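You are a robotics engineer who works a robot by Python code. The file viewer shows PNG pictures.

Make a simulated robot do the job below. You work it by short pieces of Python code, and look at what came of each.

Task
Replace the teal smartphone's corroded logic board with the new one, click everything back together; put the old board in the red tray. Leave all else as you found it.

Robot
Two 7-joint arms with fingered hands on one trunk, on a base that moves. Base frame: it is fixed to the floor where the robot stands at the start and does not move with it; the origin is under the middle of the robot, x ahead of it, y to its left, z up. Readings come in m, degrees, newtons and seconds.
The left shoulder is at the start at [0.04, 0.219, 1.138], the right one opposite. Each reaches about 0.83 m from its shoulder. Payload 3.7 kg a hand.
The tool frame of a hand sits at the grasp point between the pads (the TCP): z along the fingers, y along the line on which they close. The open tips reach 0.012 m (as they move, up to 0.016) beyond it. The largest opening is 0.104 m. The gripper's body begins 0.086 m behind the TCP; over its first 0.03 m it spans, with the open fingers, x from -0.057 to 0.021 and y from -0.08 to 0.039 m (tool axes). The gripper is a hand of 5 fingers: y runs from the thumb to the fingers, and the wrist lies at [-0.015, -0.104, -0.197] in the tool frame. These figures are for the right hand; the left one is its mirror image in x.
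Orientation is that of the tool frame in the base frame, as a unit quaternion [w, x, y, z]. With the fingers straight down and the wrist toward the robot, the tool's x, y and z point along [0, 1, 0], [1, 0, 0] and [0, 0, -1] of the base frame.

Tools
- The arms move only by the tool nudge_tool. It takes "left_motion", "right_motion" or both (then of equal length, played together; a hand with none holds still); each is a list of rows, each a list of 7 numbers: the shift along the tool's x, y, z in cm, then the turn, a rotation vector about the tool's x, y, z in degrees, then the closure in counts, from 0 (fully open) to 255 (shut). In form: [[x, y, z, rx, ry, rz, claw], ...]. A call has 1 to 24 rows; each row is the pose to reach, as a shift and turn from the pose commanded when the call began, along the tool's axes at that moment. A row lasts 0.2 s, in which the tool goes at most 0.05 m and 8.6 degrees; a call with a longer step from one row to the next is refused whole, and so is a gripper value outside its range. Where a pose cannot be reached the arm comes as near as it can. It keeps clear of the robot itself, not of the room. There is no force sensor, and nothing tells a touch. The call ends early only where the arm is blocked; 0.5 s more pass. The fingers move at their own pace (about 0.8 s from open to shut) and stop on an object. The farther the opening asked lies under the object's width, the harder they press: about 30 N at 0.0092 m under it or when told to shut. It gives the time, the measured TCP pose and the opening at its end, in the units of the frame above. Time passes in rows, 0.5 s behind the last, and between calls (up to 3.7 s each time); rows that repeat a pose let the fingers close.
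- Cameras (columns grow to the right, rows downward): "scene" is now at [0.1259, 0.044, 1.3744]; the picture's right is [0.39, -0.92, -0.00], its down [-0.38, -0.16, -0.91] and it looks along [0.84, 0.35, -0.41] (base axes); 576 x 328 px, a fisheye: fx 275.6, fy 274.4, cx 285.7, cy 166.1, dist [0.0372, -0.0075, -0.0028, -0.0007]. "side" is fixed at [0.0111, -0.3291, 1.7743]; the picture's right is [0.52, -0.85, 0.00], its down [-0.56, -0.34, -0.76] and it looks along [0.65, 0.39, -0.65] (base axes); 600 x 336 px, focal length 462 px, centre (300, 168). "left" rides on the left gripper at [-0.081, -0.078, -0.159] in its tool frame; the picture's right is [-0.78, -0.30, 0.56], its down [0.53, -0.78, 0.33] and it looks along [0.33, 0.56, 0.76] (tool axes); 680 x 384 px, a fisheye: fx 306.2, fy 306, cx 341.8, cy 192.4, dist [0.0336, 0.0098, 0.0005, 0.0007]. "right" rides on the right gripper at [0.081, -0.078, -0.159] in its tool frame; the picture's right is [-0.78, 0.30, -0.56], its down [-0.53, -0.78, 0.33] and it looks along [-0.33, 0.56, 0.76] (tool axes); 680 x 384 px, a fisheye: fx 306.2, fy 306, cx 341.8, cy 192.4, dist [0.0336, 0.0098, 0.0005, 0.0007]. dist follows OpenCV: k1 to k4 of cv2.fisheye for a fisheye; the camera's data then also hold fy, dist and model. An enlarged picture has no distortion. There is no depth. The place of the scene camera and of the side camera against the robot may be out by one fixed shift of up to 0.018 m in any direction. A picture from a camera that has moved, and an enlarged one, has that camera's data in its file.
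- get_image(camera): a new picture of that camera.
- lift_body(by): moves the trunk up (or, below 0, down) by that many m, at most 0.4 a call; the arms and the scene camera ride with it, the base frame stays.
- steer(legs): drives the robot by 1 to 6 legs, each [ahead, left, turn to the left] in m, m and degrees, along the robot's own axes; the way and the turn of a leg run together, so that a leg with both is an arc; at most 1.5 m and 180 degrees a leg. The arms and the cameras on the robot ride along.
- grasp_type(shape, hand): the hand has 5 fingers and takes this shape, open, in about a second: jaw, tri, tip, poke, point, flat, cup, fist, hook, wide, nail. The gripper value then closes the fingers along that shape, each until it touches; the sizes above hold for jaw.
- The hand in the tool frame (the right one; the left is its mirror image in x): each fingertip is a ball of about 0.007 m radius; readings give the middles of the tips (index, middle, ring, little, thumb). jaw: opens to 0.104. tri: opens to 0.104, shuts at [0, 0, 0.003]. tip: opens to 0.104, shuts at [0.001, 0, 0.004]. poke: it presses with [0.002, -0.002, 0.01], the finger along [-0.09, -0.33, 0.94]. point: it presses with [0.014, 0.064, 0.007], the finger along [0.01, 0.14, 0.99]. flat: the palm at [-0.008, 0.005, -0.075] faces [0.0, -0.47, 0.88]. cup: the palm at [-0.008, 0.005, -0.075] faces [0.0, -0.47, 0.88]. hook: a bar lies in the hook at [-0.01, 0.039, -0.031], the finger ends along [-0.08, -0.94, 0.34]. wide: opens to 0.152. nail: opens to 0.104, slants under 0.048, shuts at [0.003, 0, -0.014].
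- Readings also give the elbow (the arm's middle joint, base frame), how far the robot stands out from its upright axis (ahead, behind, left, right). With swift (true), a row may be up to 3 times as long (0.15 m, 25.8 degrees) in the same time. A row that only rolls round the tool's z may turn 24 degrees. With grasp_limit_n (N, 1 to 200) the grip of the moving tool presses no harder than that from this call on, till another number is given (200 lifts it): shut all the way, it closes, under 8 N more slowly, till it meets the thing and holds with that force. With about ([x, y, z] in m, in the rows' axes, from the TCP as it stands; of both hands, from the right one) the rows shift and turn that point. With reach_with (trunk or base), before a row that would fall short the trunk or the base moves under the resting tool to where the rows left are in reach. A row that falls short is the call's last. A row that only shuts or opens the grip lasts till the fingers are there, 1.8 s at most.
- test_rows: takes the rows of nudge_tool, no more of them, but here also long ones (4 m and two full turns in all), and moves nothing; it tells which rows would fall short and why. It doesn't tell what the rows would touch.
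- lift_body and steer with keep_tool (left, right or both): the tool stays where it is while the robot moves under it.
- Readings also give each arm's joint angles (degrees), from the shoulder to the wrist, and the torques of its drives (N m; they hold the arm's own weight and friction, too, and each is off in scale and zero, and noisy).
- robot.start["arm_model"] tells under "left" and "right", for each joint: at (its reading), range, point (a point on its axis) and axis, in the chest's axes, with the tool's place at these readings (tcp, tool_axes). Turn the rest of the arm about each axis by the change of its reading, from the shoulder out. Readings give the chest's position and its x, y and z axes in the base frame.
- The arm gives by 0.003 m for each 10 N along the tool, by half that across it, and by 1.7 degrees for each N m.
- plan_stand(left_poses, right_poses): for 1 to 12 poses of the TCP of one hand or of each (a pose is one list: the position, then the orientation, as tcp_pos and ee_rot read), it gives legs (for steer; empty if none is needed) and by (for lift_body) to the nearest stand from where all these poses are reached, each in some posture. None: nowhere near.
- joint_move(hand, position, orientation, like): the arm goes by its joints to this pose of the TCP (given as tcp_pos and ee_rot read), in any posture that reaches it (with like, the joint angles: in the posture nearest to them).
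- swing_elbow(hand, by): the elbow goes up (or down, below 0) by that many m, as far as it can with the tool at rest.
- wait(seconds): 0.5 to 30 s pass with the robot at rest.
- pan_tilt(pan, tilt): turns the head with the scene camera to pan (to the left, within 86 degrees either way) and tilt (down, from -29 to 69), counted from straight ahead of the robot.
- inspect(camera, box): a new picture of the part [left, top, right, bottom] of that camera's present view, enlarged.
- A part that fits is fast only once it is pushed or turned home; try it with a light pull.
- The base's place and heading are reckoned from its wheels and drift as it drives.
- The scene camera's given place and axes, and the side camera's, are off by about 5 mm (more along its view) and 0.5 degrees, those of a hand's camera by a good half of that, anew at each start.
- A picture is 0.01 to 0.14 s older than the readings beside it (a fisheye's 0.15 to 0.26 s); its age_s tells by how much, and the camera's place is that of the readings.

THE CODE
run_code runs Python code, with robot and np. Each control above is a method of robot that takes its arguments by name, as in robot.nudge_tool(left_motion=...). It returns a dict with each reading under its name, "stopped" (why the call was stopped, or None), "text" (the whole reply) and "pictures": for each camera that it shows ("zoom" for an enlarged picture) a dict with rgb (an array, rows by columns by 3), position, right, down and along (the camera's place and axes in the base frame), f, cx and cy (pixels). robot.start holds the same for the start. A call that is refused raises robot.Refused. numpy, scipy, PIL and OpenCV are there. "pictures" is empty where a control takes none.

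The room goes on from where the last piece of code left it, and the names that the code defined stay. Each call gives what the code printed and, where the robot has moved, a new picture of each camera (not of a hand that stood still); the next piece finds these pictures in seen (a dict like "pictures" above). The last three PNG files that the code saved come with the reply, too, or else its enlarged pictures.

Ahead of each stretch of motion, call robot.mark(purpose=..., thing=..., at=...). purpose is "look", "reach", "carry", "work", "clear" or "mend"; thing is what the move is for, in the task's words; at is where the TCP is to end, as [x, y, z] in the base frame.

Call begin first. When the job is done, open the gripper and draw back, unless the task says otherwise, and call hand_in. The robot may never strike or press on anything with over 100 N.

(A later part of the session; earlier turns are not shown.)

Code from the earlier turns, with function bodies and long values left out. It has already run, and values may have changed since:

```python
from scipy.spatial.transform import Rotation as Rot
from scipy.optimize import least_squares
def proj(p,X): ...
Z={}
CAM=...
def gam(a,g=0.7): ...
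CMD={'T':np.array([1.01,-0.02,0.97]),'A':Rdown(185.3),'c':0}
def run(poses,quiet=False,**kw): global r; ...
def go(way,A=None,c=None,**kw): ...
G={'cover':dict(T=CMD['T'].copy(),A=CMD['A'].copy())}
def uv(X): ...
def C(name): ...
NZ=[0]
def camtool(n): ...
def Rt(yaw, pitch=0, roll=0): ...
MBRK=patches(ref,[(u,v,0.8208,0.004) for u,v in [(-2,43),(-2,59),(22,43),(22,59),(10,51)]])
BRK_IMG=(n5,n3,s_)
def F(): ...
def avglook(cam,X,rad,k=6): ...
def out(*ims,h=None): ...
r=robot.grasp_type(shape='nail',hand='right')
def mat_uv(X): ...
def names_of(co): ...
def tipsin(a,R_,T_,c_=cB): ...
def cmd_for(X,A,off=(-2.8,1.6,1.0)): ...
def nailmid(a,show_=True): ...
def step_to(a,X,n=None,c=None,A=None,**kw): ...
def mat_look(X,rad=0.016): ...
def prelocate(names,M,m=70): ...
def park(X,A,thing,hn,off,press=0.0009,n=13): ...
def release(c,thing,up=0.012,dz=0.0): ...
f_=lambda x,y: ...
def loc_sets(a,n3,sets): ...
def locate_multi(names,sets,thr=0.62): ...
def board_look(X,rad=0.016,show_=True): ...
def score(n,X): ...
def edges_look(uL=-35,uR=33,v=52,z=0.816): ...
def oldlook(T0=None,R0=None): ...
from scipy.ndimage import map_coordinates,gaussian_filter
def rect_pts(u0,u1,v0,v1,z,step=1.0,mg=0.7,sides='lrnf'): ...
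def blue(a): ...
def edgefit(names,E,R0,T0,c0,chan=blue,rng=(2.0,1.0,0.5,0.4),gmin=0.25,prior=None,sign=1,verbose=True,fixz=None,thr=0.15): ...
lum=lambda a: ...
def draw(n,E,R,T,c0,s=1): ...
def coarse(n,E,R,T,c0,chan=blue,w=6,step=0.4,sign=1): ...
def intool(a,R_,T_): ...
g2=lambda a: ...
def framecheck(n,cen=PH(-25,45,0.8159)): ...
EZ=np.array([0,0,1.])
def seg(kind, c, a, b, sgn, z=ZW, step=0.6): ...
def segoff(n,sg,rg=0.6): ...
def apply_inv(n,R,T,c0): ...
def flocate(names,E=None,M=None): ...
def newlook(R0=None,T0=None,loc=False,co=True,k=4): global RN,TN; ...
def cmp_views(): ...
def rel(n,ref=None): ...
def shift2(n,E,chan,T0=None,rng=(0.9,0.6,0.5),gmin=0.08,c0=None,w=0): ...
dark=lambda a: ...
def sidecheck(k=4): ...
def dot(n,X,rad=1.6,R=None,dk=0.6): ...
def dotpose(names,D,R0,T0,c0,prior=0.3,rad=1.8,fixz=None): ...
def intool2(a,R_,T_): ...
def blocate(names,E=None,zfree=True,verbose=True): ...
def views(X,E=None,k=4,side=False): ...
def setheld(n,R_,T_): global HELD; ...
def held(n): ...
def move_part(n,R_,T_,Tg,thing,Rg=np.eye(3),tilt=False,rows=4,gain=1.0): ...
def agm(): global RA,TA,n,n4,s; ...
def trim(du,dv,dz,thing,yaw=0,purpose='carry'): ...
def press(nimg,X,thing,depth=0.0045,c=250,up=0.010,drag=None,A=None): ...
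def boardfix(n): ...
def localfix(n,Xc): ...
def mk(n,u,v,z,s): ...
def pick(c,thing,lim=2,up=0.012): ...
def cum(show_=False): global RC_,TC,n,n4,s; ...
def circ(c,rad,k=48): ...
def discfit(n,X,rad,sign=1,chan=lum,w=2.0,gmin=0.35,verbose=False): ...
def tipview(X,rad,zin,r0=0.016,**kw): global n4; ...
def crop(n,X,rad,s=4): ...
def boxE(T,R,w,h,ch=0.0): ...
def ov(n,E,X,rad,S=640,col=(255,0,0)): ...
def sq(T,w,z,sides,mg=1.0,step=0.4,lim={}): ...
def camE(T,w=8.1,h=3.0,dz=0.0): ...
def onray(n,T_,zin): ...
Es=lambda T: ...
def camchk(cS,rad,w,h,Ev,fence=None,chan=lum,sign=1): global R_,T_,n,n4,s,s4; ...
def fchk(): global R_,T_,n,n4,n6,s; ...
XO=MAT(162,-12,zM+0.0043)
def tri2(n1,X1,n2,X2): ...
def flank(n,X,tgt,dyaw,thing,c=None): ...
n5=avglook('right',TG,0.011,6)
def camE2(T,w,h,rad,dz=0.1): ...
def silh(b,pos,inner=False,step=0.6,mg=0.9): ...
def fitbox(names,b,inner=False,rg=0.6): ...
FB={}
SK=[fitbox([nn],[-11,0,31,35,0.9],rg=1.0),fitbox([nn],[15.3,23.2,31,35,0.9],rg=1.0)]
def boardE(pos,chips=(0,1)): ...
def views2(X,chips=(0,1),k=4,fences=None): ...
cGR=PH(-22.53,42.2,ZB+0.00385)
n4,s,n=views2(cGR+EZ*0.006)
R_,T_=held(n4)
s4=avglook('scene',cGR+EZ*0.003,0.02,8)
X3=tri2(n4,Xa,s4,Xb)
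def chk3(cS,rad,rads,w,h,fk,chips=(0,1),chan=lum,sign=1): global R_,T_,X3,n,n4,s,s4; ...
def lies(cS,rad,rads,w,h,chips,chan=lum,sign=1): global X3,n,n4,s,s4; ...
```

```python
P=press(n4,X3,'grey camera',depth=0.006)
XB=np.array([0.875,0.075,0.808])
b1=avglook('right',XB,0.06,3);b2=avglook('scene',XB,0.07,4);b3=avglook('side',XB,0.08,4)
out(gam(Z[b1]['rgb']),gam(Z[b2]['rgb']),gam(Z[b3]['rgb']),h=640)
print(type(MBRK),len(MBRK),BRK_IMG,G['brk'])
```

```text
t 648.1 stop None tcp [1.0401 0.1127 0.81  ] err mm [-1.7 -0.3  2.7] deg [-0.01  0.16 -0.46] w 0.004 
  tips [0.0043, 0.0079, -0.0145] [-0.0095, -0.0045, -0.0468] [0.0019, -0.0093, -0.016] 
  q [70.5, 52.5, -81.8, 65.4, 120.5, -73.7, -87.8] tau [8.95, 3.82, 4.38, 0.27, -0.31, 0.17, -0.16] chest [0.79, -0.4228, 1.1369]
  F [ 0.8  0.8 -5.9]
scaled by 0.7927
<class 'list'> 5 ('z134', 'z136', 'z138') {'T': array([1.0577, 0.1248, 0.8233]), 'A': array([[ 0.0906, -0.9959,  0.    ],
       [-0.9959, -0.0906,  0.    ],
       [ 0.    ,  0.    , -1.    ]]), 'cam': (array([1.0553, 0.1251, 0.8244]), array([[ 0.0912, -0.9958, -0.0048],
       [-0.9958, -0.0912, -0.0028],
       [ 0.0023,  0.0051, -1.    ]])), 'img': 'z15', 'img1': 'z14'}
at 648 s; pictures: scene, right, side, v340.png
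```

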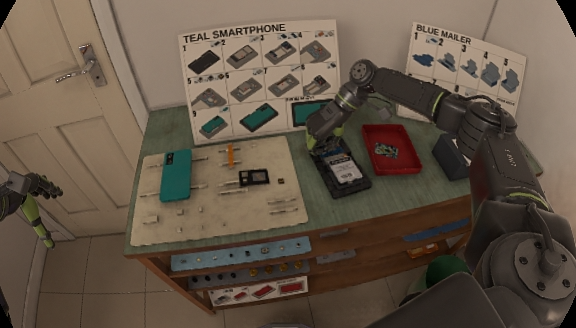

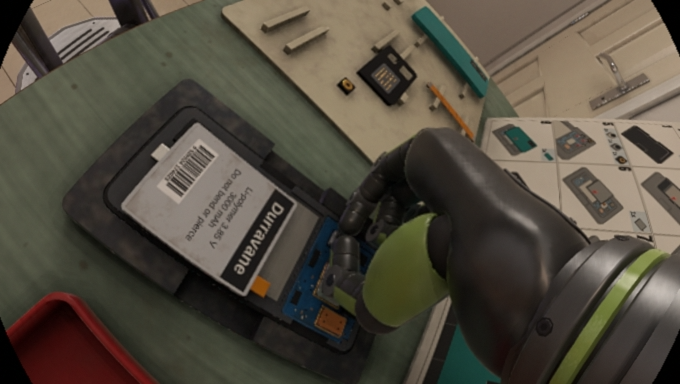

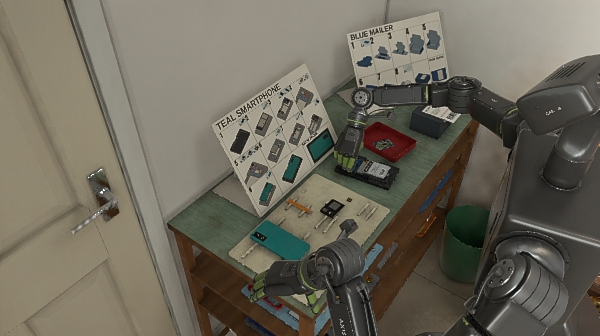

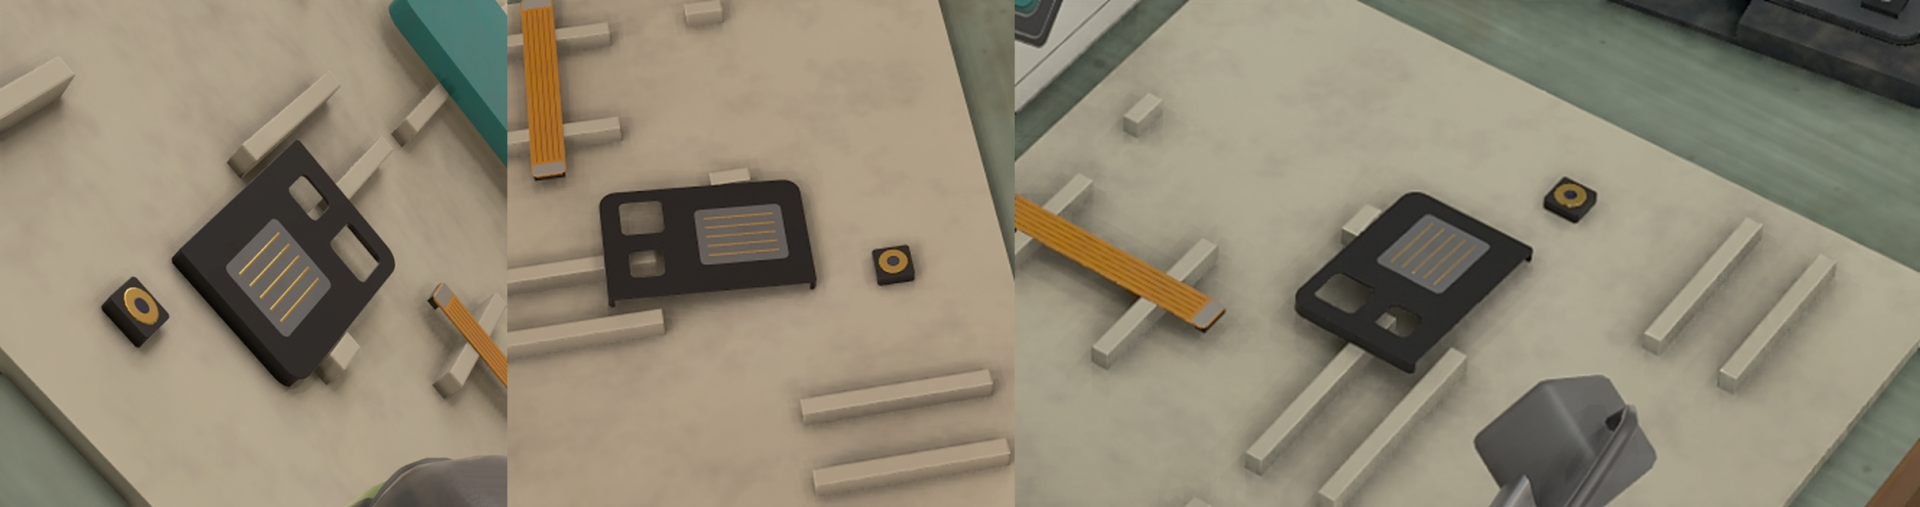

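```python
AGo=Rt(176.7);P=cmd_for([0.9147,0.0596,0.806],AGo);P=P+AGo@np.array([0.0015,0.0,0])+[-0.001,0,0];P[2]=0.808;print(P)
robot.mark(purpose='reach',thing='gold camera',at=[float(P[0]),float(P[1]),0.801])
P0=CMD['T'].copy()
go([[P0[0],P0[1],0.842],[P[0]+0.008,P[1]+0.004,0.840],P],AGo,220,n=14,rad=0.02,rot=(0.15,0.9),cl=(0.2,0.6),grasp_limit_n=2)
n4=avglook('right',XO,0.024,4);s4=avglook('scene',XO,0.035,6)
t,A=camtool(n4);X0=t+A@np.array([1.0,-0.9,-2.9])/1000
Xa=discfit(n4,X0,2.2,w=4,verbose=True);intool2(n4,np.eye(3),Xa)
out(ov(n4,circ(Xa,2.2),Xa,0.024),ov(s4,circ(Xa,2.2),Xa,0.035))
```

```text
[0.9153 0.0592 0.808 ]
t 651.4 stop None tcp [0.9139 0.0585 0.8061] err mm [-1.4 -0.7 -1.9] deg [-0.07  0.25 -0.02] w 0.0138 
  tips [0.0027, 0.0144, -0.0131] [-0.0095, -0.0045, -0.0468] [0.0014, -0.0148, -0.0145] 
  q [70.1, 53.0, -86.3, 93.9, 105.7, -51.6, -50.7] tau [11.2, 2.53, 7.09, 1.84, 0.22, 0.45, 0.02] chest [0.7902, -0.4223, 1.1349]
disc right 52 [-149.3   -6.4  808.7] r 2.178
centre in tool [ 1.49 -3.22 -2.9 ] u axis [-0.116 -0.993 -0.002] v axis [-0.993  0.116 -0.002]
at 651 s; pictures: scene, right, side, v341.png
```

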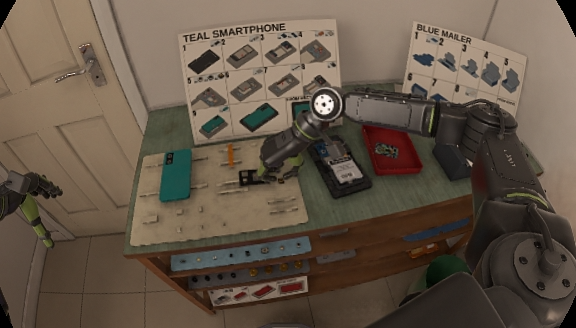

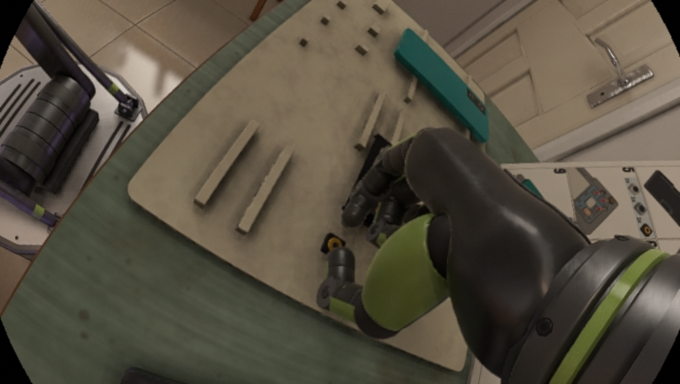

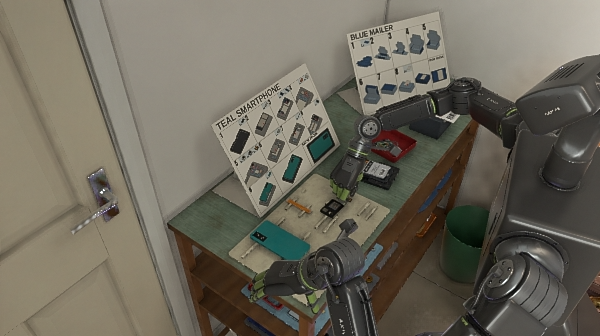

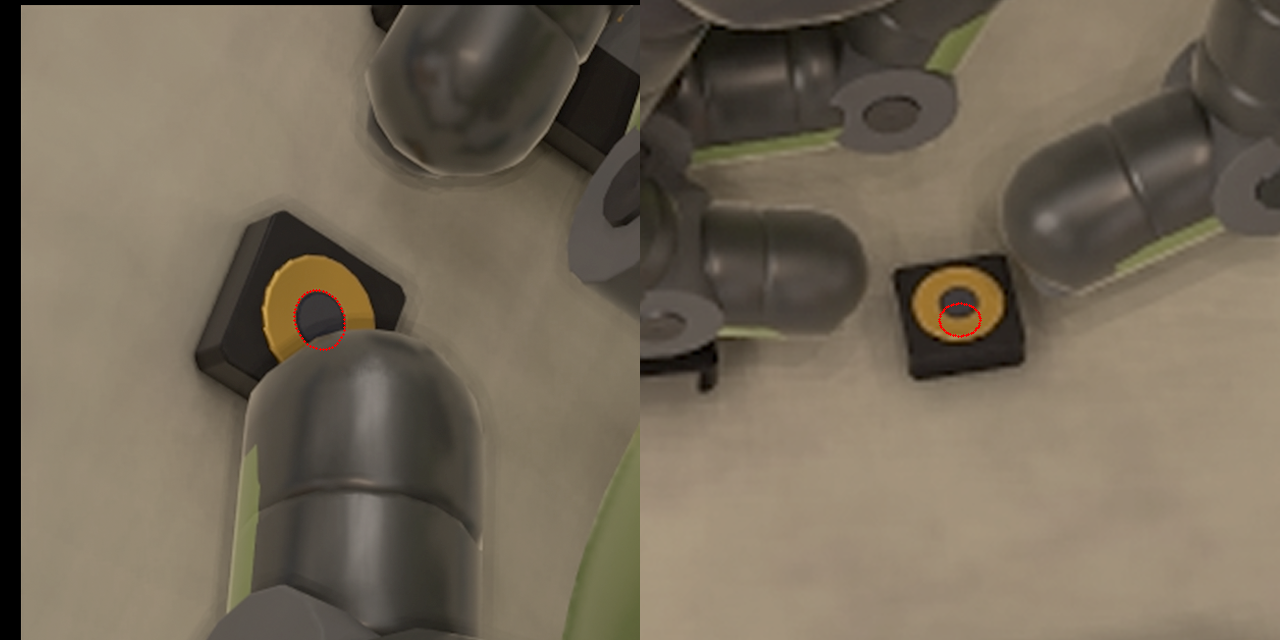

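```python
def ballfit(n,X,dirv,half=70,rad=7.0,w=2.5):
    """silhouette of a fingertip ball near X; dirv = 3D direction in which the tip points"""
    p=C(n);g=gaussian_filter(lum(Z[n]['rgb']),1.0);v=X-p['position'];v/=np.linalg.norm(v)
    e1=dirv-v*(dirv@v);e1/=np.linalg.norm(e1);e2=np.cross(v,e1);X=X.copy()
    an=np.radians(np.linspace(-half,half,41));N=e1*np.cos(an)[:,None]+e2*np.sin(an)[:,None]
    for rg in (w,1.0,0.6):
        s_=np.arange(-rg-.2,rg+.201,0.04);q=proj(p,X+N[:,None]*(rad+s_)[None,:,None]/1000);val=map_coordinates(g,[q[...,1],q[...,0]],order=1,mode='nearest');d=abs(val[:,10:]-val[:,:-10]);j=d.argmax(1)
        pts=np.c_[np.cos(an),np.sin(an)]*(rad+s_[5:-5][j])[:,None]
        o=least_squares(lambda x:np.linalg.norm(pts-x,axis=1)-rad,[0,0],loss='cauchy',f_scale=0.1);X=X+(e1*o.x[0]+e2*o.x[1])/1000
    return X,[(X+N[i]*rad/1000,N[i]) for i in range(0,41,2)],int((abs(o.fun)<0.2).sum())
def balls(n4,s4,show=True):
    t,A=camtool(n4);tp=np.array(r['right_fingertips']);res=[];E1=[];E2=[]
    for i,sg in ((0,-1),(4,1)):
        X=t+A@(tp[i]+[0,-0.001,-0.0005]);dv=A@np.array([0,sg,0.0])
        Xa_,Ea,ka=ballfit(n4,X,dv,60);Xb_,Eb,kb=ballfit(s4,Xa_,dv+EZ*0.5,60,w=3.5);X3_=tri2(n4,Xa_,s4,Xb_);print(ka,kb,'ball in tool',np.round(A.T@(X3_-t)*1000,2),'reading',tp[i]*1000);res.append(X3_);E1+=Ea;E2+=Eb
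    m=(res[0]+res[1])/2
    if show: out(ov(n4,E1,m,0.024),ov(s4,E2,m,0.03))
    return res
Bs=balls(n4,s4)
Xb=discfit(s4,Xa,2.15,w=4,verbose=True);X3=tri2(n4,Xa,s4,Xb);t,A=camtool(n4);print('part - ball mid (tool)',np.round(A.T@(X3-(Bs[0]+Bs[1])/2)*1000,2))
```

```text
gap 1.85 angle 36.1
29 35 ball in tool [  3.11  13.58 -15.  ] reading [  2.7  14.4 -13.1]
gap 1.98 angle 30.7
24 35 ball in tool [  3.04 -15.84 -17.87] reading [  1.4 -14.8 -14.5]
disc scene 72 [-148.8   -4.1  808.7] r 2.098
gap 1.81 angle 31.8
part - ball mid (tool) [-1.03 -2.64 12.42]
at 651 s; pictures: v342.png
```

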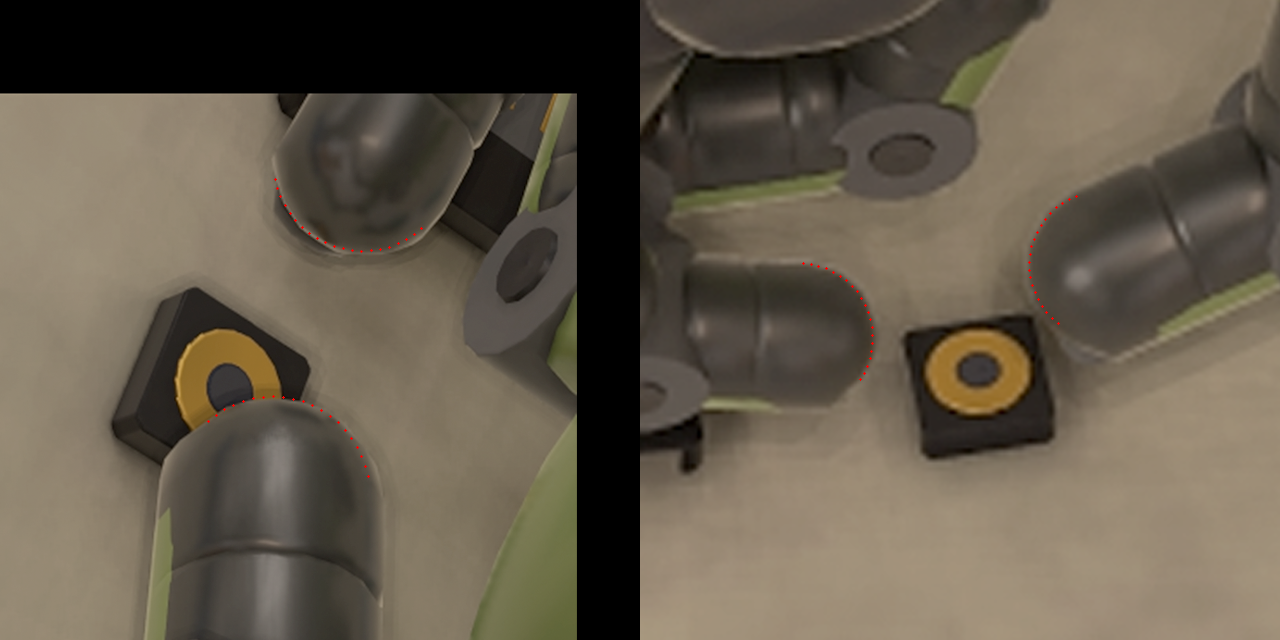

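```python
t,A=camtool(n4);Xin=A.T@(X3-t)*1000
flank(n4,X3,Xin+[-0.5,2.5,-6.9],0,'gold camera');F()
def relchk(X,rad,rads,r0=0.03):
    global n4,s4,X3,Bs
    n4=avglook('right',X,r0,4);s4=avglook('scene',X,0.035,6);Bs=balls(n4,s4)
    t,A=camtool(n4);X0=t+A@np.array([1.5,-0.9,-10.5])/1000
    Xa=discfit(n4,X0,rad,w=3,verbose=True);Xb=discfit(s4,Xa,rads,w=4,verbose=True);X3=tri2(n4,Xa,s4,Xb);print('part - ball mid (tool)',np.round(A.T@(X3-(Bs[0]+Bs[1])/2)*1000,2),'in tool',np.round(A.T@(X3-t)*1000,2))
relchk(X3,2.2,2.15)
```

```text
d [ 2.45 -0.66 -6.9 ]
t 652.3 stop None tcp [0.9165 0.0574 0.8002] err mm [-1.3 -1.2 -0.9] deg [-0.07  0.25 -0.02] w 0.0138 
  tips [0.0027, 0.0144, -0.0131] [-0.0095, -0.0045, -0.0468] [0.0014, -0.0148, -0.0145] 
  q [69.7, 53.1, -87.4, 93.4, 106.2, -50.4, -52.0] tau [10.48, 3.07, 7.1, 2.34, 0.21, 0.47, 0.04] chest [0.7891, -0.4223, 1.1383]
  F [-1.8  1.9 -1.4]
gap 0.95 angle 36.3
31 21 ball in tool [  3.64  13.04 -15.87] reading [  2.7  14.4 -13.1]
gap 0.21 angle 30.7
25 33 ball in tool [  3.17 -15.91 -17.97] reading [  1.4 -14.8 -14.5]
disc right 72 [-148.4   -6.5  811.1] r 2.127
disc scene 72 [-149.5   -5.8  811.1] r 2.076
gap 0.77 angle 32.7
part - ball mid (tool) [-2.15  0.32  7.96] in tool [ 1.26 -1.12 -8.96]
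at 652 s; pictures: scene, right, side, v343.png
```

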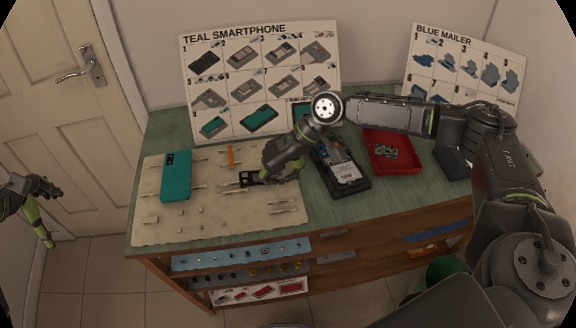

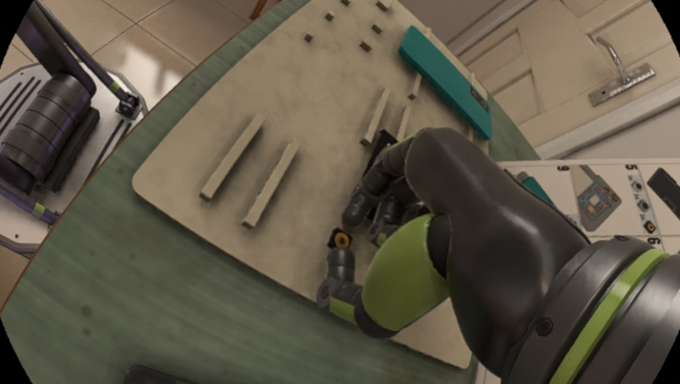

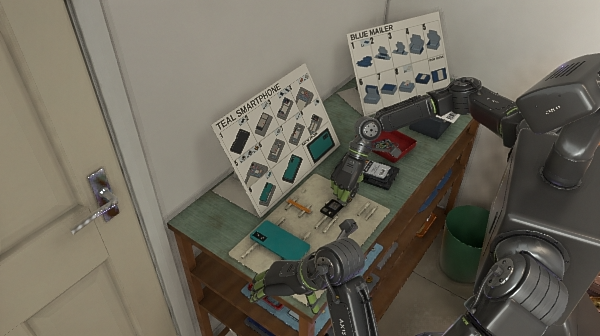

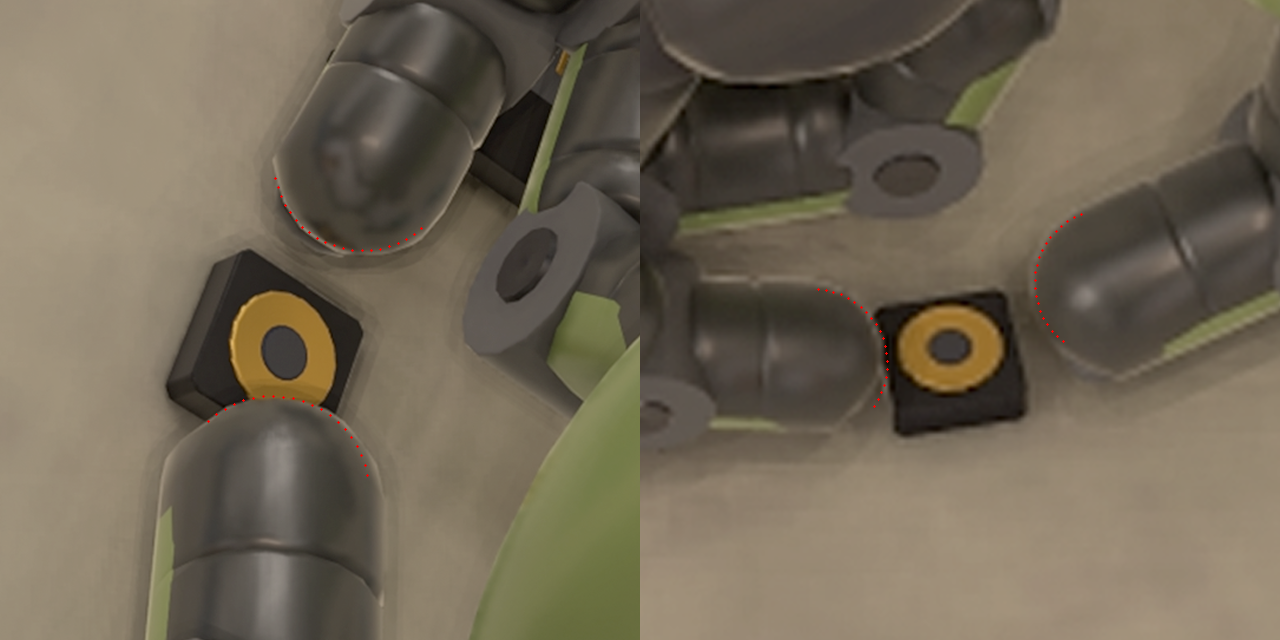

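```python
ks=[k for k in Z if isinstance(k,str) and k.startswith('z') and k[1:].isdigit() and int(k[1:])>NZ[0]-330]
print([(k,CAM[k][0],round(Z[k]['f']),round(Z[k]['position'][2],4)) for k in ks]);print(n5)
```

```text
[('z2057', 's', 2149, np.float64(1.3287)), ('z2061', 'r', 2537, np.float64(0.9686)), ('z2065', 'r', 2537, np.float64(0.9686)), ('z2074', 'r', 427, np.float64(0.9679)), ('z2075', 'r', 1296, np.float64(0.9679)), ('z2080', 's', 2149, np.float64(1.3287)), ('z2084', 'r', 2537, np.float64(0.9678)), ('z2088', 'r', 2537, np.float64(0.9678)), ('z2096', 'r', 427, np.float64(0.9678)), ('z2097', 'r', 1296, np.float64(0.9678)), ('z2101', 's', 2149, np.float64(1.3287)), ('z2105', 'r', 2537, np.float64(0.9678)), ('z2109', 'r', 2537, np.float64(0.9678)), ('z2118', 'r', 456, np.float64(0.9781)), ('z2119', 'r', 1350, np.float64(0.9781)), ('z2124', 's', 2149, np.float64(1.3287)), ('z2128', 'r', 2537, np.float64(0.9781)), ('z2132', 'r', 2537, np.float64(0.9781)), ('z2140', 's', 2149, np.float64(1.3287)), ('z2146', 'r', 2537, np.float64(0.9781)), ('z2163', 'r', 2537, np.float64(0.9686)), ('z2166', 'r', 439, np.float64(0.9686)), ('z2167', 'r', 1313, np.float64(0.9686)), ('z2170', 'r', 1816, np.float64(0.9686)), ('z2174', 'r', 1156, np.float64(0.9686)), ('z2179', 's', 2149, np.float64(1.3288)), ('z2183', 's', 2149, np.float64(1.3288)), ('z2188', 'r', 2537, np.float64(0.9662)), ('z2193', 's', 2149, np.float64(1.326)), ('z2200', 'r', 2537, np.float64(0.9581)), ('z2205', 's', 2149, np.float64(1.326)), ('z2212', 'r', 2537, np.float64(0.9703)), ('z2217', 's', 2149, np.float64(1.326)), ('z2223', 'r', 2537, np.float64(0.9703)), ('z2230', 'r', 446, np.float64(0.9741)), ('z2231', 'r', 1332, np.float64(0.9741)), ('z2236', 's', 2149, np.float64(1.3263)), ('z2240', 'r', 2537, np.float64(0.9741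)), ('z2244', 's', 2149, np.float64(1.3263)), ('z2250', 'r', 446, np.float64(0.9741)), ('z2251', 'r', 1325, np.float64(0.9741)), ('z2255', 's', 2149, np.float64(1.3263)), ('z2261', 'r', 2537, np.float64(0.9741)), ('z2265', 's', 2149, np.float64(1.3263)), ('z2274', 'r', 441, np.float64(0.9688)), ('z2275', 'r', 1314, np.float64(0.9688)), ('z2280', 's', 2149, np.float64(1.3263)), ('z2286', 'r', 2537, np.float64(0.9688)), ('z2290', 's', 2149, np.float64(1.3263)), ('z2299', 'r', 436, np.float64(0.9684)), ('z2300', 'r', 1303, np.float64(0.9684)), ('z2305', 's', 2149, np.float64(1.3263)), ('z2311', 'r', 2537, np.float64(0.9684)), ('z2315', 's', 2149, np.float64(1.3263)), ('z2324', 'r', 466, np.float64(0.9794)), ('z2325', 'r', 1371, np.float64(0.9794)), ('z2330', 's', 2149, np.float64(1.3263)), ('z2336', 'r', 2537, np.float64(0.9794)), ('z2340', 's', 2149, np.float64(1.3263)), ('z2349', 'r', 1409, np.float64(0.9691)), ('z2353', 's', 2149, np.float64(1.3269)), ('z2358', 's', 2861, np.float64(1.7743)), ('z2363', 'r', 2537, np.float64(0.9651)), ('z2368', 's', 2149, np.float64(1.3256)), ('z2375', 'r', 1982, np.float64(0.96)), ('z2380', 's', 2149, np.float64(1.3286))]
z2223
at 652 s; pictures: none, as the robot has not moved
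```

```python
def balls(n4,s4,show=True,tp=None,sc=0.5,half=60):
    t,A=camtool(n4);tp=np.array(r['right_fingertips'] if tp is None else tp);res=[];E1=[];E2=[]
    for i,sg in ((0,-1),(4,1)):
        X=t+A@(tp[i]+[0,-0.001,-0.0005]);dv=A@np.array([0,sg,0.0])
        Xa_,Ea,ka=ballfit(n4,X,dv,60);Xb_,Eb,kb=ballfit(s4,Xa_,dv+EZ*sc,half,w=3.5);X3_=tri2(n4,Xa_,s4,Xb_);print(ka,kb,'ball in tool',np.round(A.T@(X3_-t)*1000,2),'reading',tp[i]*1000);res.append(X3_);E1+=Ea;E2+=Eb
    m=(res[0]+res[1])/2
    if show: out(ov(n4,E1,m,0.024),ov(s4,E2,m,0.03))
    return res
tp=np.array(r['right_fingertips']);tp[0]=[0.0036,0.013,-0.0126];tp[4]=[0.0016,-0.0142,-0.0148]
Bg=balls('z2200','z2205',tp=tp,sc=1.2,half=50);t,A=camtool('z2200');X0=t+A@np.array([2.5,-1.16,-9.8])/1000
Xa=discfit('z2200',X0,3.85,w=1);Xb=discfit('z2205',Xa,3.75,w=4);Xg=tri2('z2200',Xa,'z2205',Xb);print('grey - ball mid',np.round(A.T@(Xg-(Bg[0]+Bg[1])/2)*1000,2),np.round(A.T@(Xg-t)*1000,2))
Bs=balls(n4,s4,sc=1.2,half=50);t,A=camtool(n4);print('gold - ball mid',np.round(A.T@(X3-(Bs[0]+Bs[1])/2)*1000,2))
```

```text
gap 0.09 angle 39.6
37 38 ball in tool [  2.2   13.08 -13.58] reading [  3.6  13.  -12.6]
gap 0.64 angle 34.8
27 35 ball in tool [  2.43 -13.76 -17.18] reading [  1.6 -14.2 -14.8]
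gap 0.25 angle 36.8
grey - ball mid [ 0.69 -1.33  4.6 ] [  3.    -1.67 -10.78]
gap 0.68 angle 36.3
31 31 ball in tool [  3.51  13.2  -15.62] reading [  2.7  14.4 -13.1]
gap 0.33 angle 30.8
25 38 ball in tool [  3.3  -16.02 -18.21] reading [  1.4 -14.8 -14.5]
gold - ball mid [-2.15  0.29  7.96]
at 652 s; pictures: v344.png, v345.png
```

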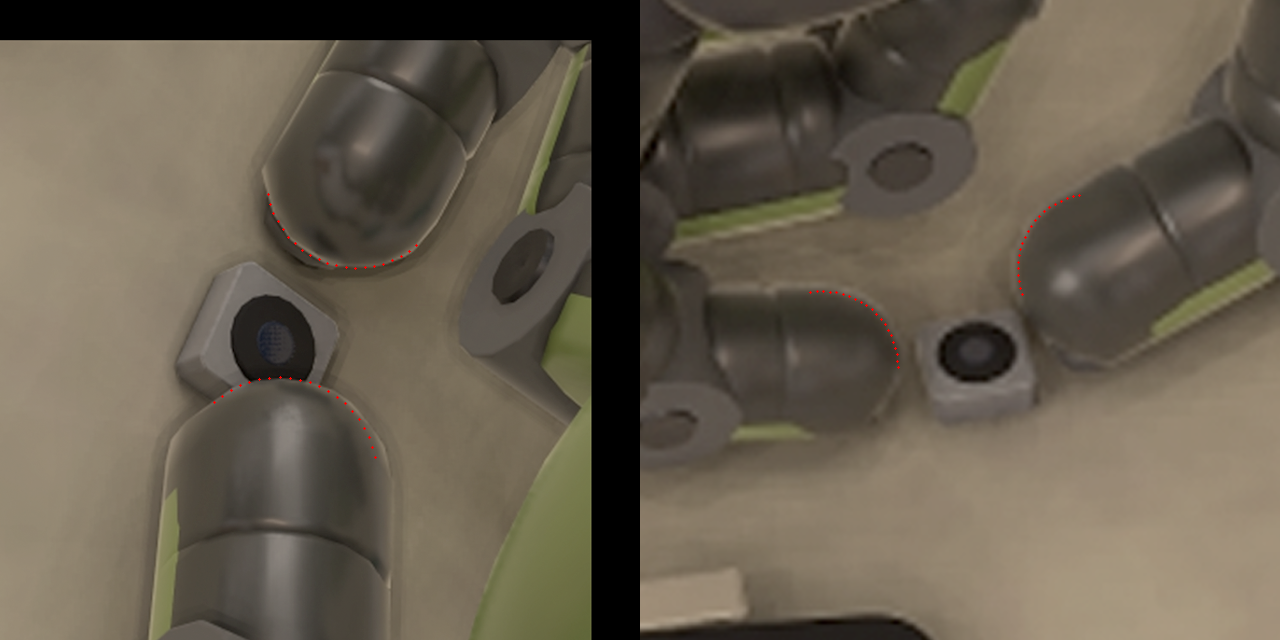

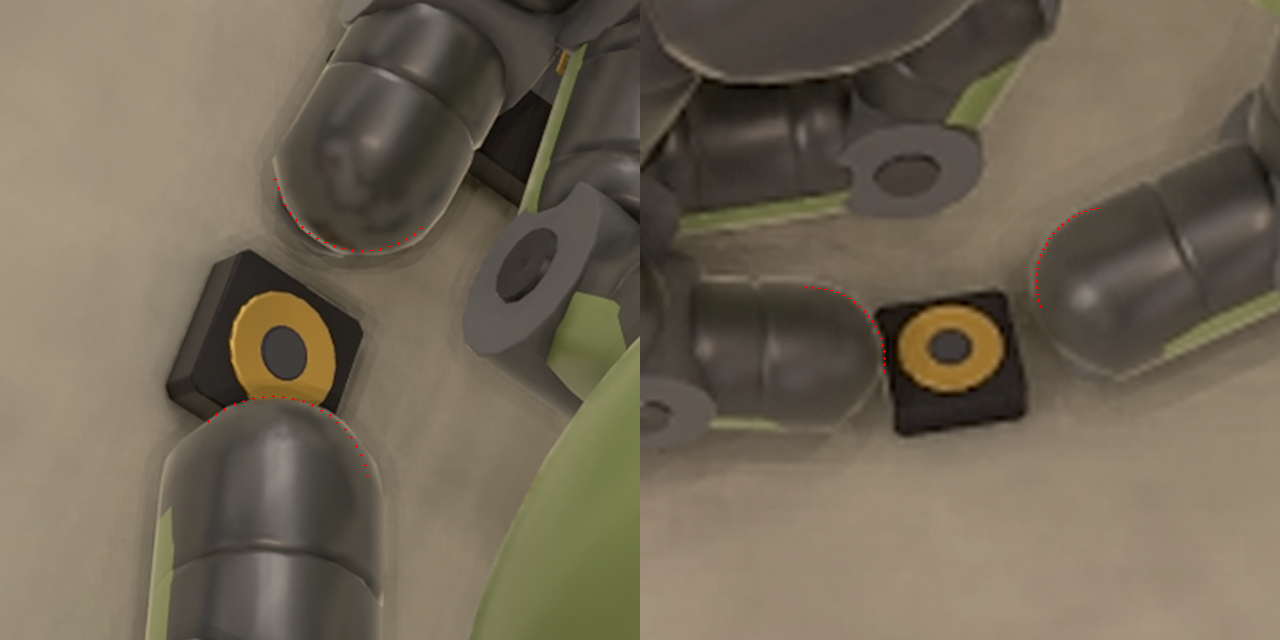

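```python
Xq=X3+np.array([-0.022,0,0.002])
b3n=avglook('side',Xq,0.05,8);b2n=avglook('scene',Xq,0.04,8)
out(gam(Z[b3n]['rgb']),gam(Z[b2n]['rgb']),ov(b2,[],Xq,0.04),h=640)
print([ (np.round(m[0],4) if hasattr(m[0],'shape') and m[0].size<5 else type(m[0])) for m in MBRK] if isinstance(MBRK[0],(tuple,list)) else {k:np.shape(v) for k,v in MBRK[0].items()})
```

```text
scaled by 0.7927
{'X': (3,), 't': (54, 54), 'k': (), 'ang': ()}
at 652 s; pictures: v346.png
```

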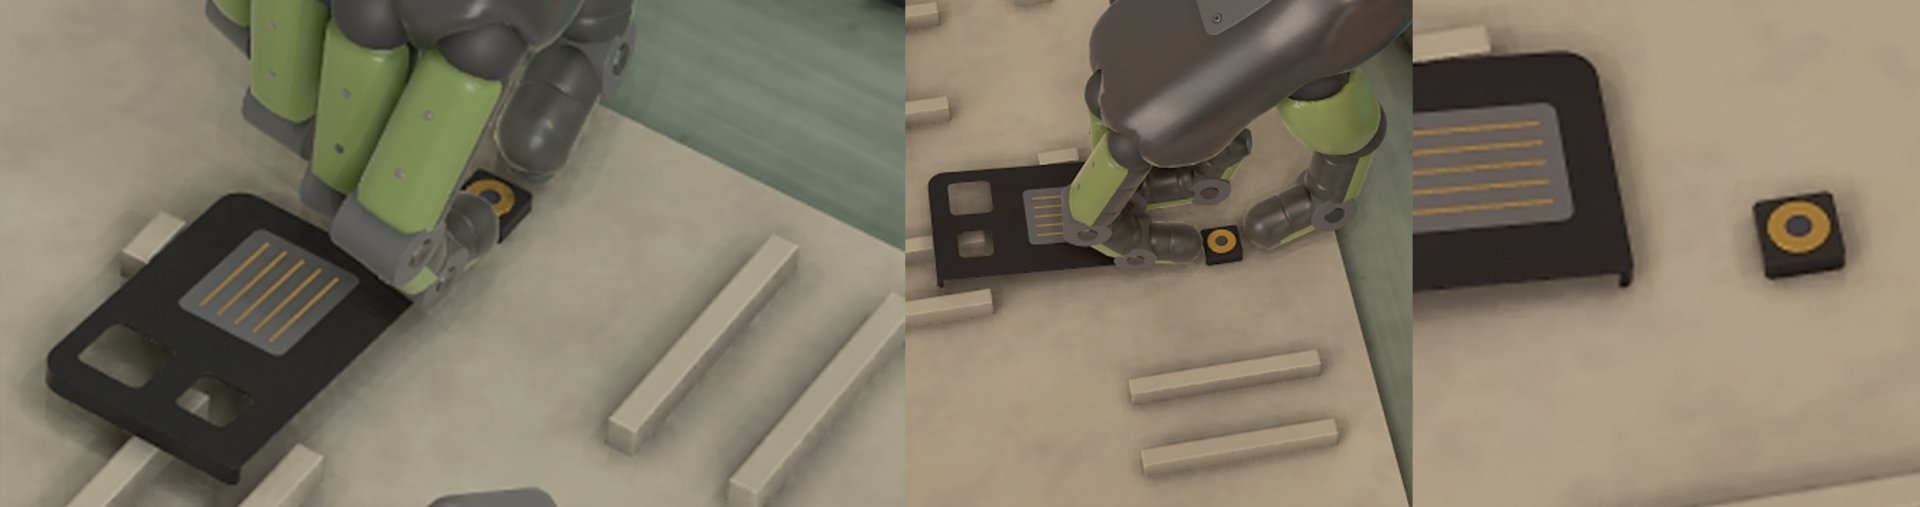

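```python
Xq2=np.array([0.868,0.080,0.810])
i1=ov(b3,[],Xq2,0.045);i2=ov(b3n,[],Xq2,0.045)
out(i1,i2,np.dstack([i1[...,1],i2[...,1],i2[...,1]]))
```

```text
at 652 s; pictures: v347.png
```

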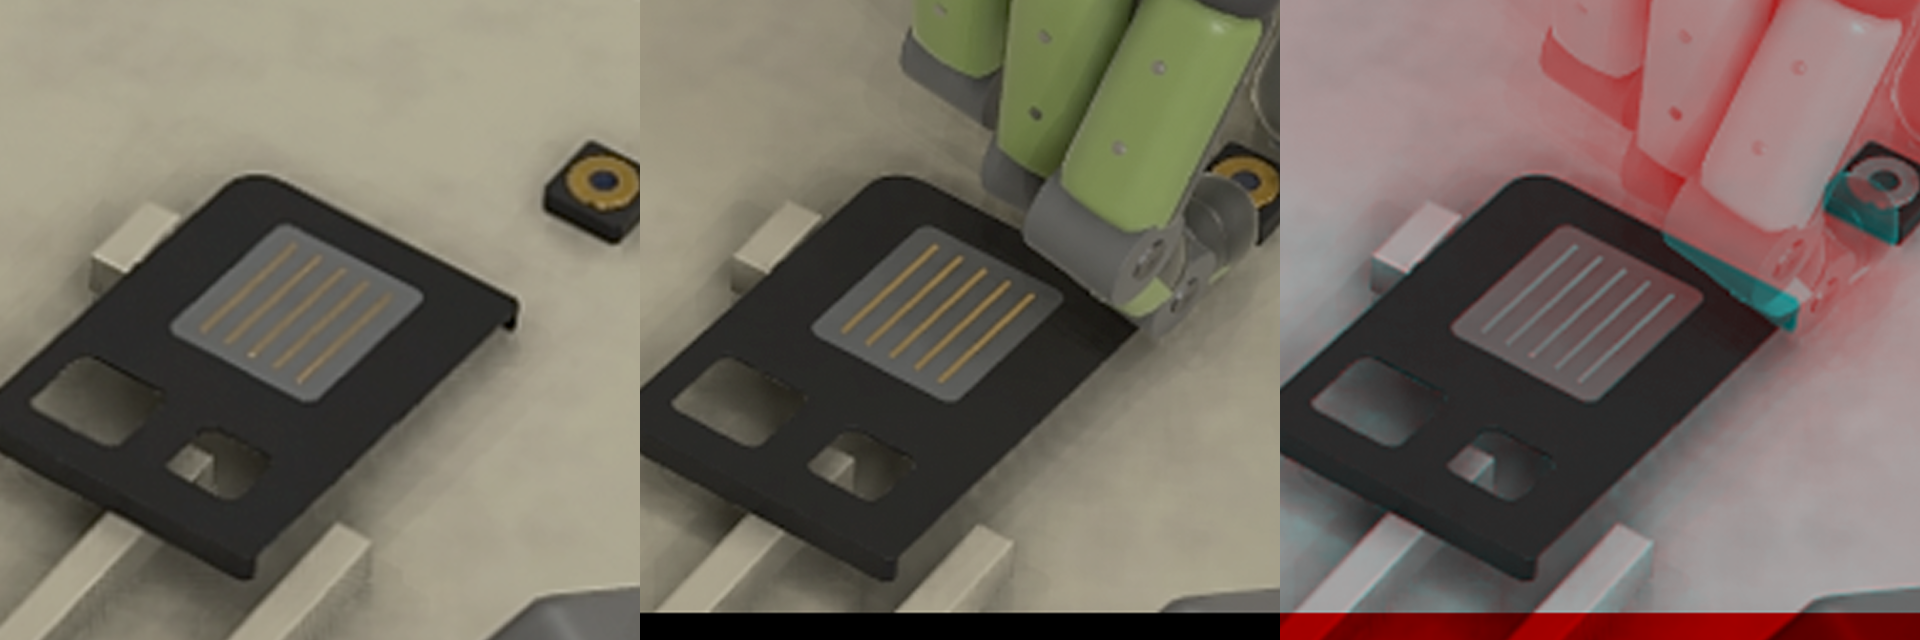

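```python
t,A=camtool(n4);Xin=A.T@(X3-t)*1000
d=A@np.array([-0.6,0.7,2.3])/1000;P0=CMD['T'].copy()
robot.mark(purpose='reach',thing='gold camera',at=[float(x) for x in P0+d])
run([(P0+d*[1,1,0.4],CMD['A'],222),(P0+d,CMD['A'],225)]);F()
def relchk(X,rad,rads,r0=0.03):
    global n4,s4,X3,Bs
    n4=avglook('right',X,r0,4);s4=avglook('scene',X,0.035,6);Bs=balls(n4,s4,sc=1.2,half=50)
    t,A=camtool(n4);X0=t+A@np.array([1.5,-0.9,-10.5])/1000
    Xa=discfit(n4,X0,rad,w=3,verbose=True);Xb=discfit(s4,Xa,rads,w=4,verbose=True);X3=tri2(n4,Xa,s4,Xb);print('part - ball mid (tool)',np.round(A.T@(X3-(Bs[0]+Bs[1])/2)*1000,2),'in tool',np.round(A.T@(X3-t)*1000,2))
relchk(X3,2.2,2.15)
```

```text
t 652.9 stop None tcp [0.9144 0.0573 0.7995] err mm [-2.7 -1.9  0.7] deg [-0.07  0.41 -0.02] w 0.0135 
  tips [0.0041, 0.0127, -0.0143] [-0.0095, -0.0045, -0.0468] [0.0026, -0.0141, -0.0149] 
  q [69.5, 52.9, -87.3, 93.2, 106.3, -50.2, -52.2] tau [9.18, 3.19, 6.02, 1.72, 0.0, 0.3, -0.11] chest [0.7897, -0.4224, 1.1378]
  F [-1.6  2.1 -4.6]
gap 1.19 angle 36.2
25 26 ball in tool [  4.13  11.54 -17.53] reading [  4.1  12.7 -14.3]
gap 0.32 angle 30.8
27 35 ball in tool [  3.89 -16.42 -19.72] reading [  2.6 -14.1 -14.9]
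disc right 72 [-150.8   -4.4  809.1] r 2.173
disc scene 66 [-149.    -4.3  809.1] r 2.078
gap 0.22 angle 32.9
part - ball mid (tool) [-1.77 -0.01  5.49] in tool [  2.24  -2.45 -13.14]
at 653 s; pictures: scene, side, v348.png
```

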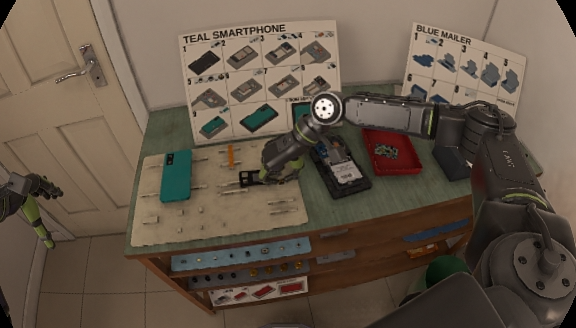

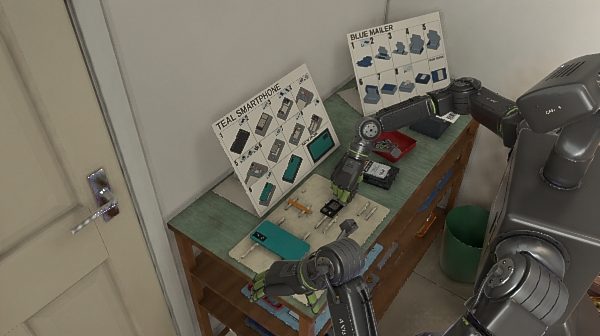

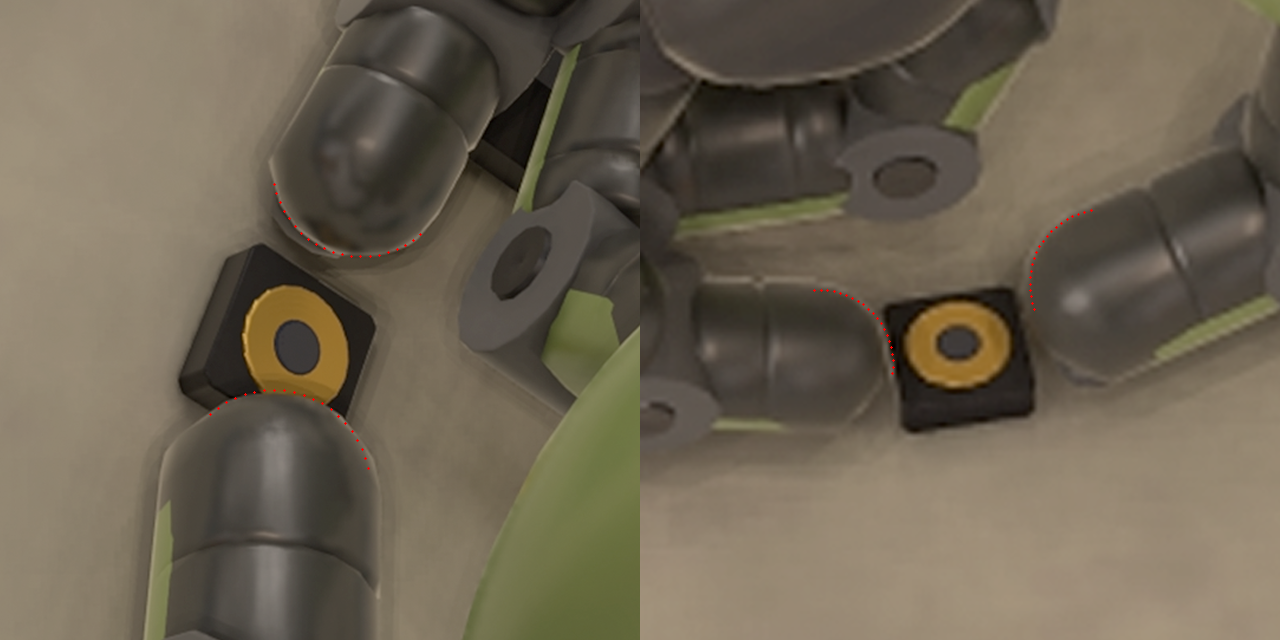

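```python
def tilt_about(pin,rv,dz=0.0):
    A0=CMD['A'];A2=A0@Rot.from_rotvec(np.radians(rv)).as_matrix();pin=np.array(pin)/1000
    return CMD['T']+A0@pin-A2@pin+EZ*dz/1000,A2
P,A2=tilt_about((1,-1,-8),(-4,0,0),1.0)
robot.mark(purpose='reach',thing='gold camera',at=[float(x) for x in P])
Pm,Am=tilt_about((1,-1,-8),(-2,0,0),1.0)
run([(Pm,Am,225),(P,A2,225)]);F()
relchk(X3,2.2,2.15)
```

```text
t 653.6 stop None tcp [0.9157 0.0594 0.7991] err mm [-0.9  0.2 -0.8] deg [-0.03  0.14  0.06] w 0.013 
  tips [0.0027, 0.0133, -0.013] [-0.0095, -0.0045, -0.0468] [0.0026, -0.0141, -0.0149] 
  q [67.0, 54.2, -85.0, 92.5, 110.4, -48.9, -57.2] tau [10.46, 3.6, 7.51, 2.2, 0.43, 0.51, -0.05] chest [0.79, -0.422, 1.1378]
  F [-2.   1.8 -0.5]
gap 1.74 angle 39.2
26 22 ball in tool [  2.74  12.66 -14.74] reading [  2.7  13.3 -13. ]
gap 0.14 angle 34.0
25 33 ball in tool [  2.56 -14.5  -16.57] reading [  2.6 -14.1 -14.9]
disc right 72 [-149.1   -4.6  811. ] r 2.19
disc scene 72 [-149.3   -5.6  811. ] r 2.083
gap 0.75 angle 36.1
part - ball mid (tool) [-1.68  0.59  5.42] in tool [  0.97  -0.33 -10.23]
at 654 s; pictures: scene, right, side, v349.png
```

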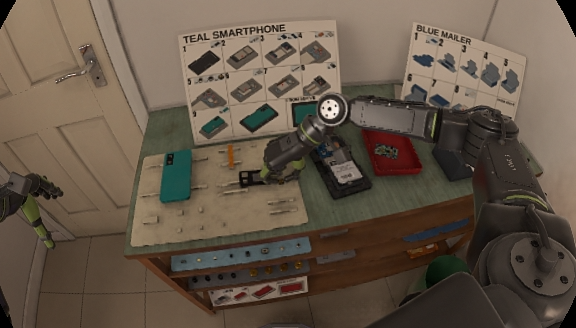

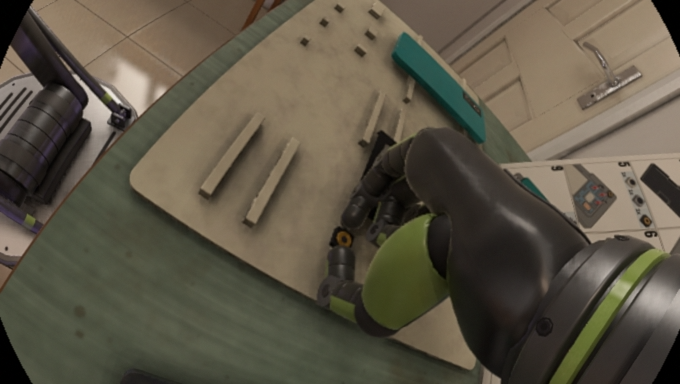

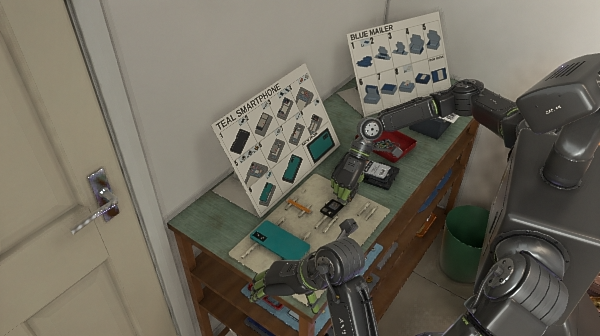

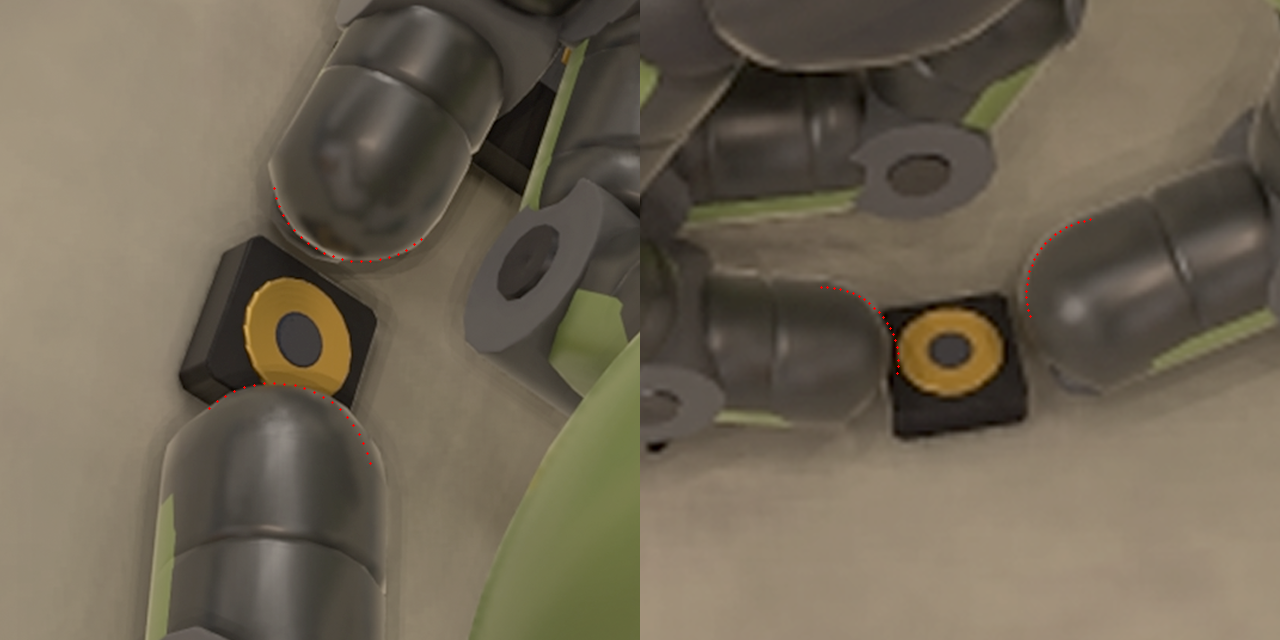

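```python
pick(243,'gold camera',up=0.014)
relchk(X3+EZ*0.014,2.2,2.15)
n5=avglook('right',X3,0.013,6);out(ov(n5,[],X3,0.012,S=900))
```

```text
t 656.3 stop None tcp [0.9141 0.0589 0.8136] err mm [-2.5 -0.3 -0.3] deg [ 0.05  0.05 -0.03] w 0.0096 
  tips [0.003, 0.011, -0.0135] [-0.0094, -0.0035, -0.0507] [0.0025, -0.0134, -0.0141] 
  q [68.3, 54.7, -84.5, 93.8, 110.1, -50.1, -55.6] tau [11.1, 2.94, 7.24, 2.09, 0.3, 0.32, 0.03] chest [0.7898, -0.422, 1.1378]
gap 0.23 angle 38.5
18 33 ball in tool [  1.65  10.86 -12.66] reading [  3.   11.  -13.5]
gap 0.75 angle 34.5
24 31 ball in tool [  2.55 -12.95 -17.47] reading [  2.5 -13.4 -14.1]
disc right 66 [-149.5   -5.5  824. ] r 2.188
disc scene 44 [-149.3   -5.3  824. ] r 2.114
gap 0.14 angle 36.2
part - ball mid (tool) [-0.86  0.16  4.21] in tool [  1.24  -0.89 -10.85]
at 656 s; pictures: scene, right, side, v350.png, v351.png
```

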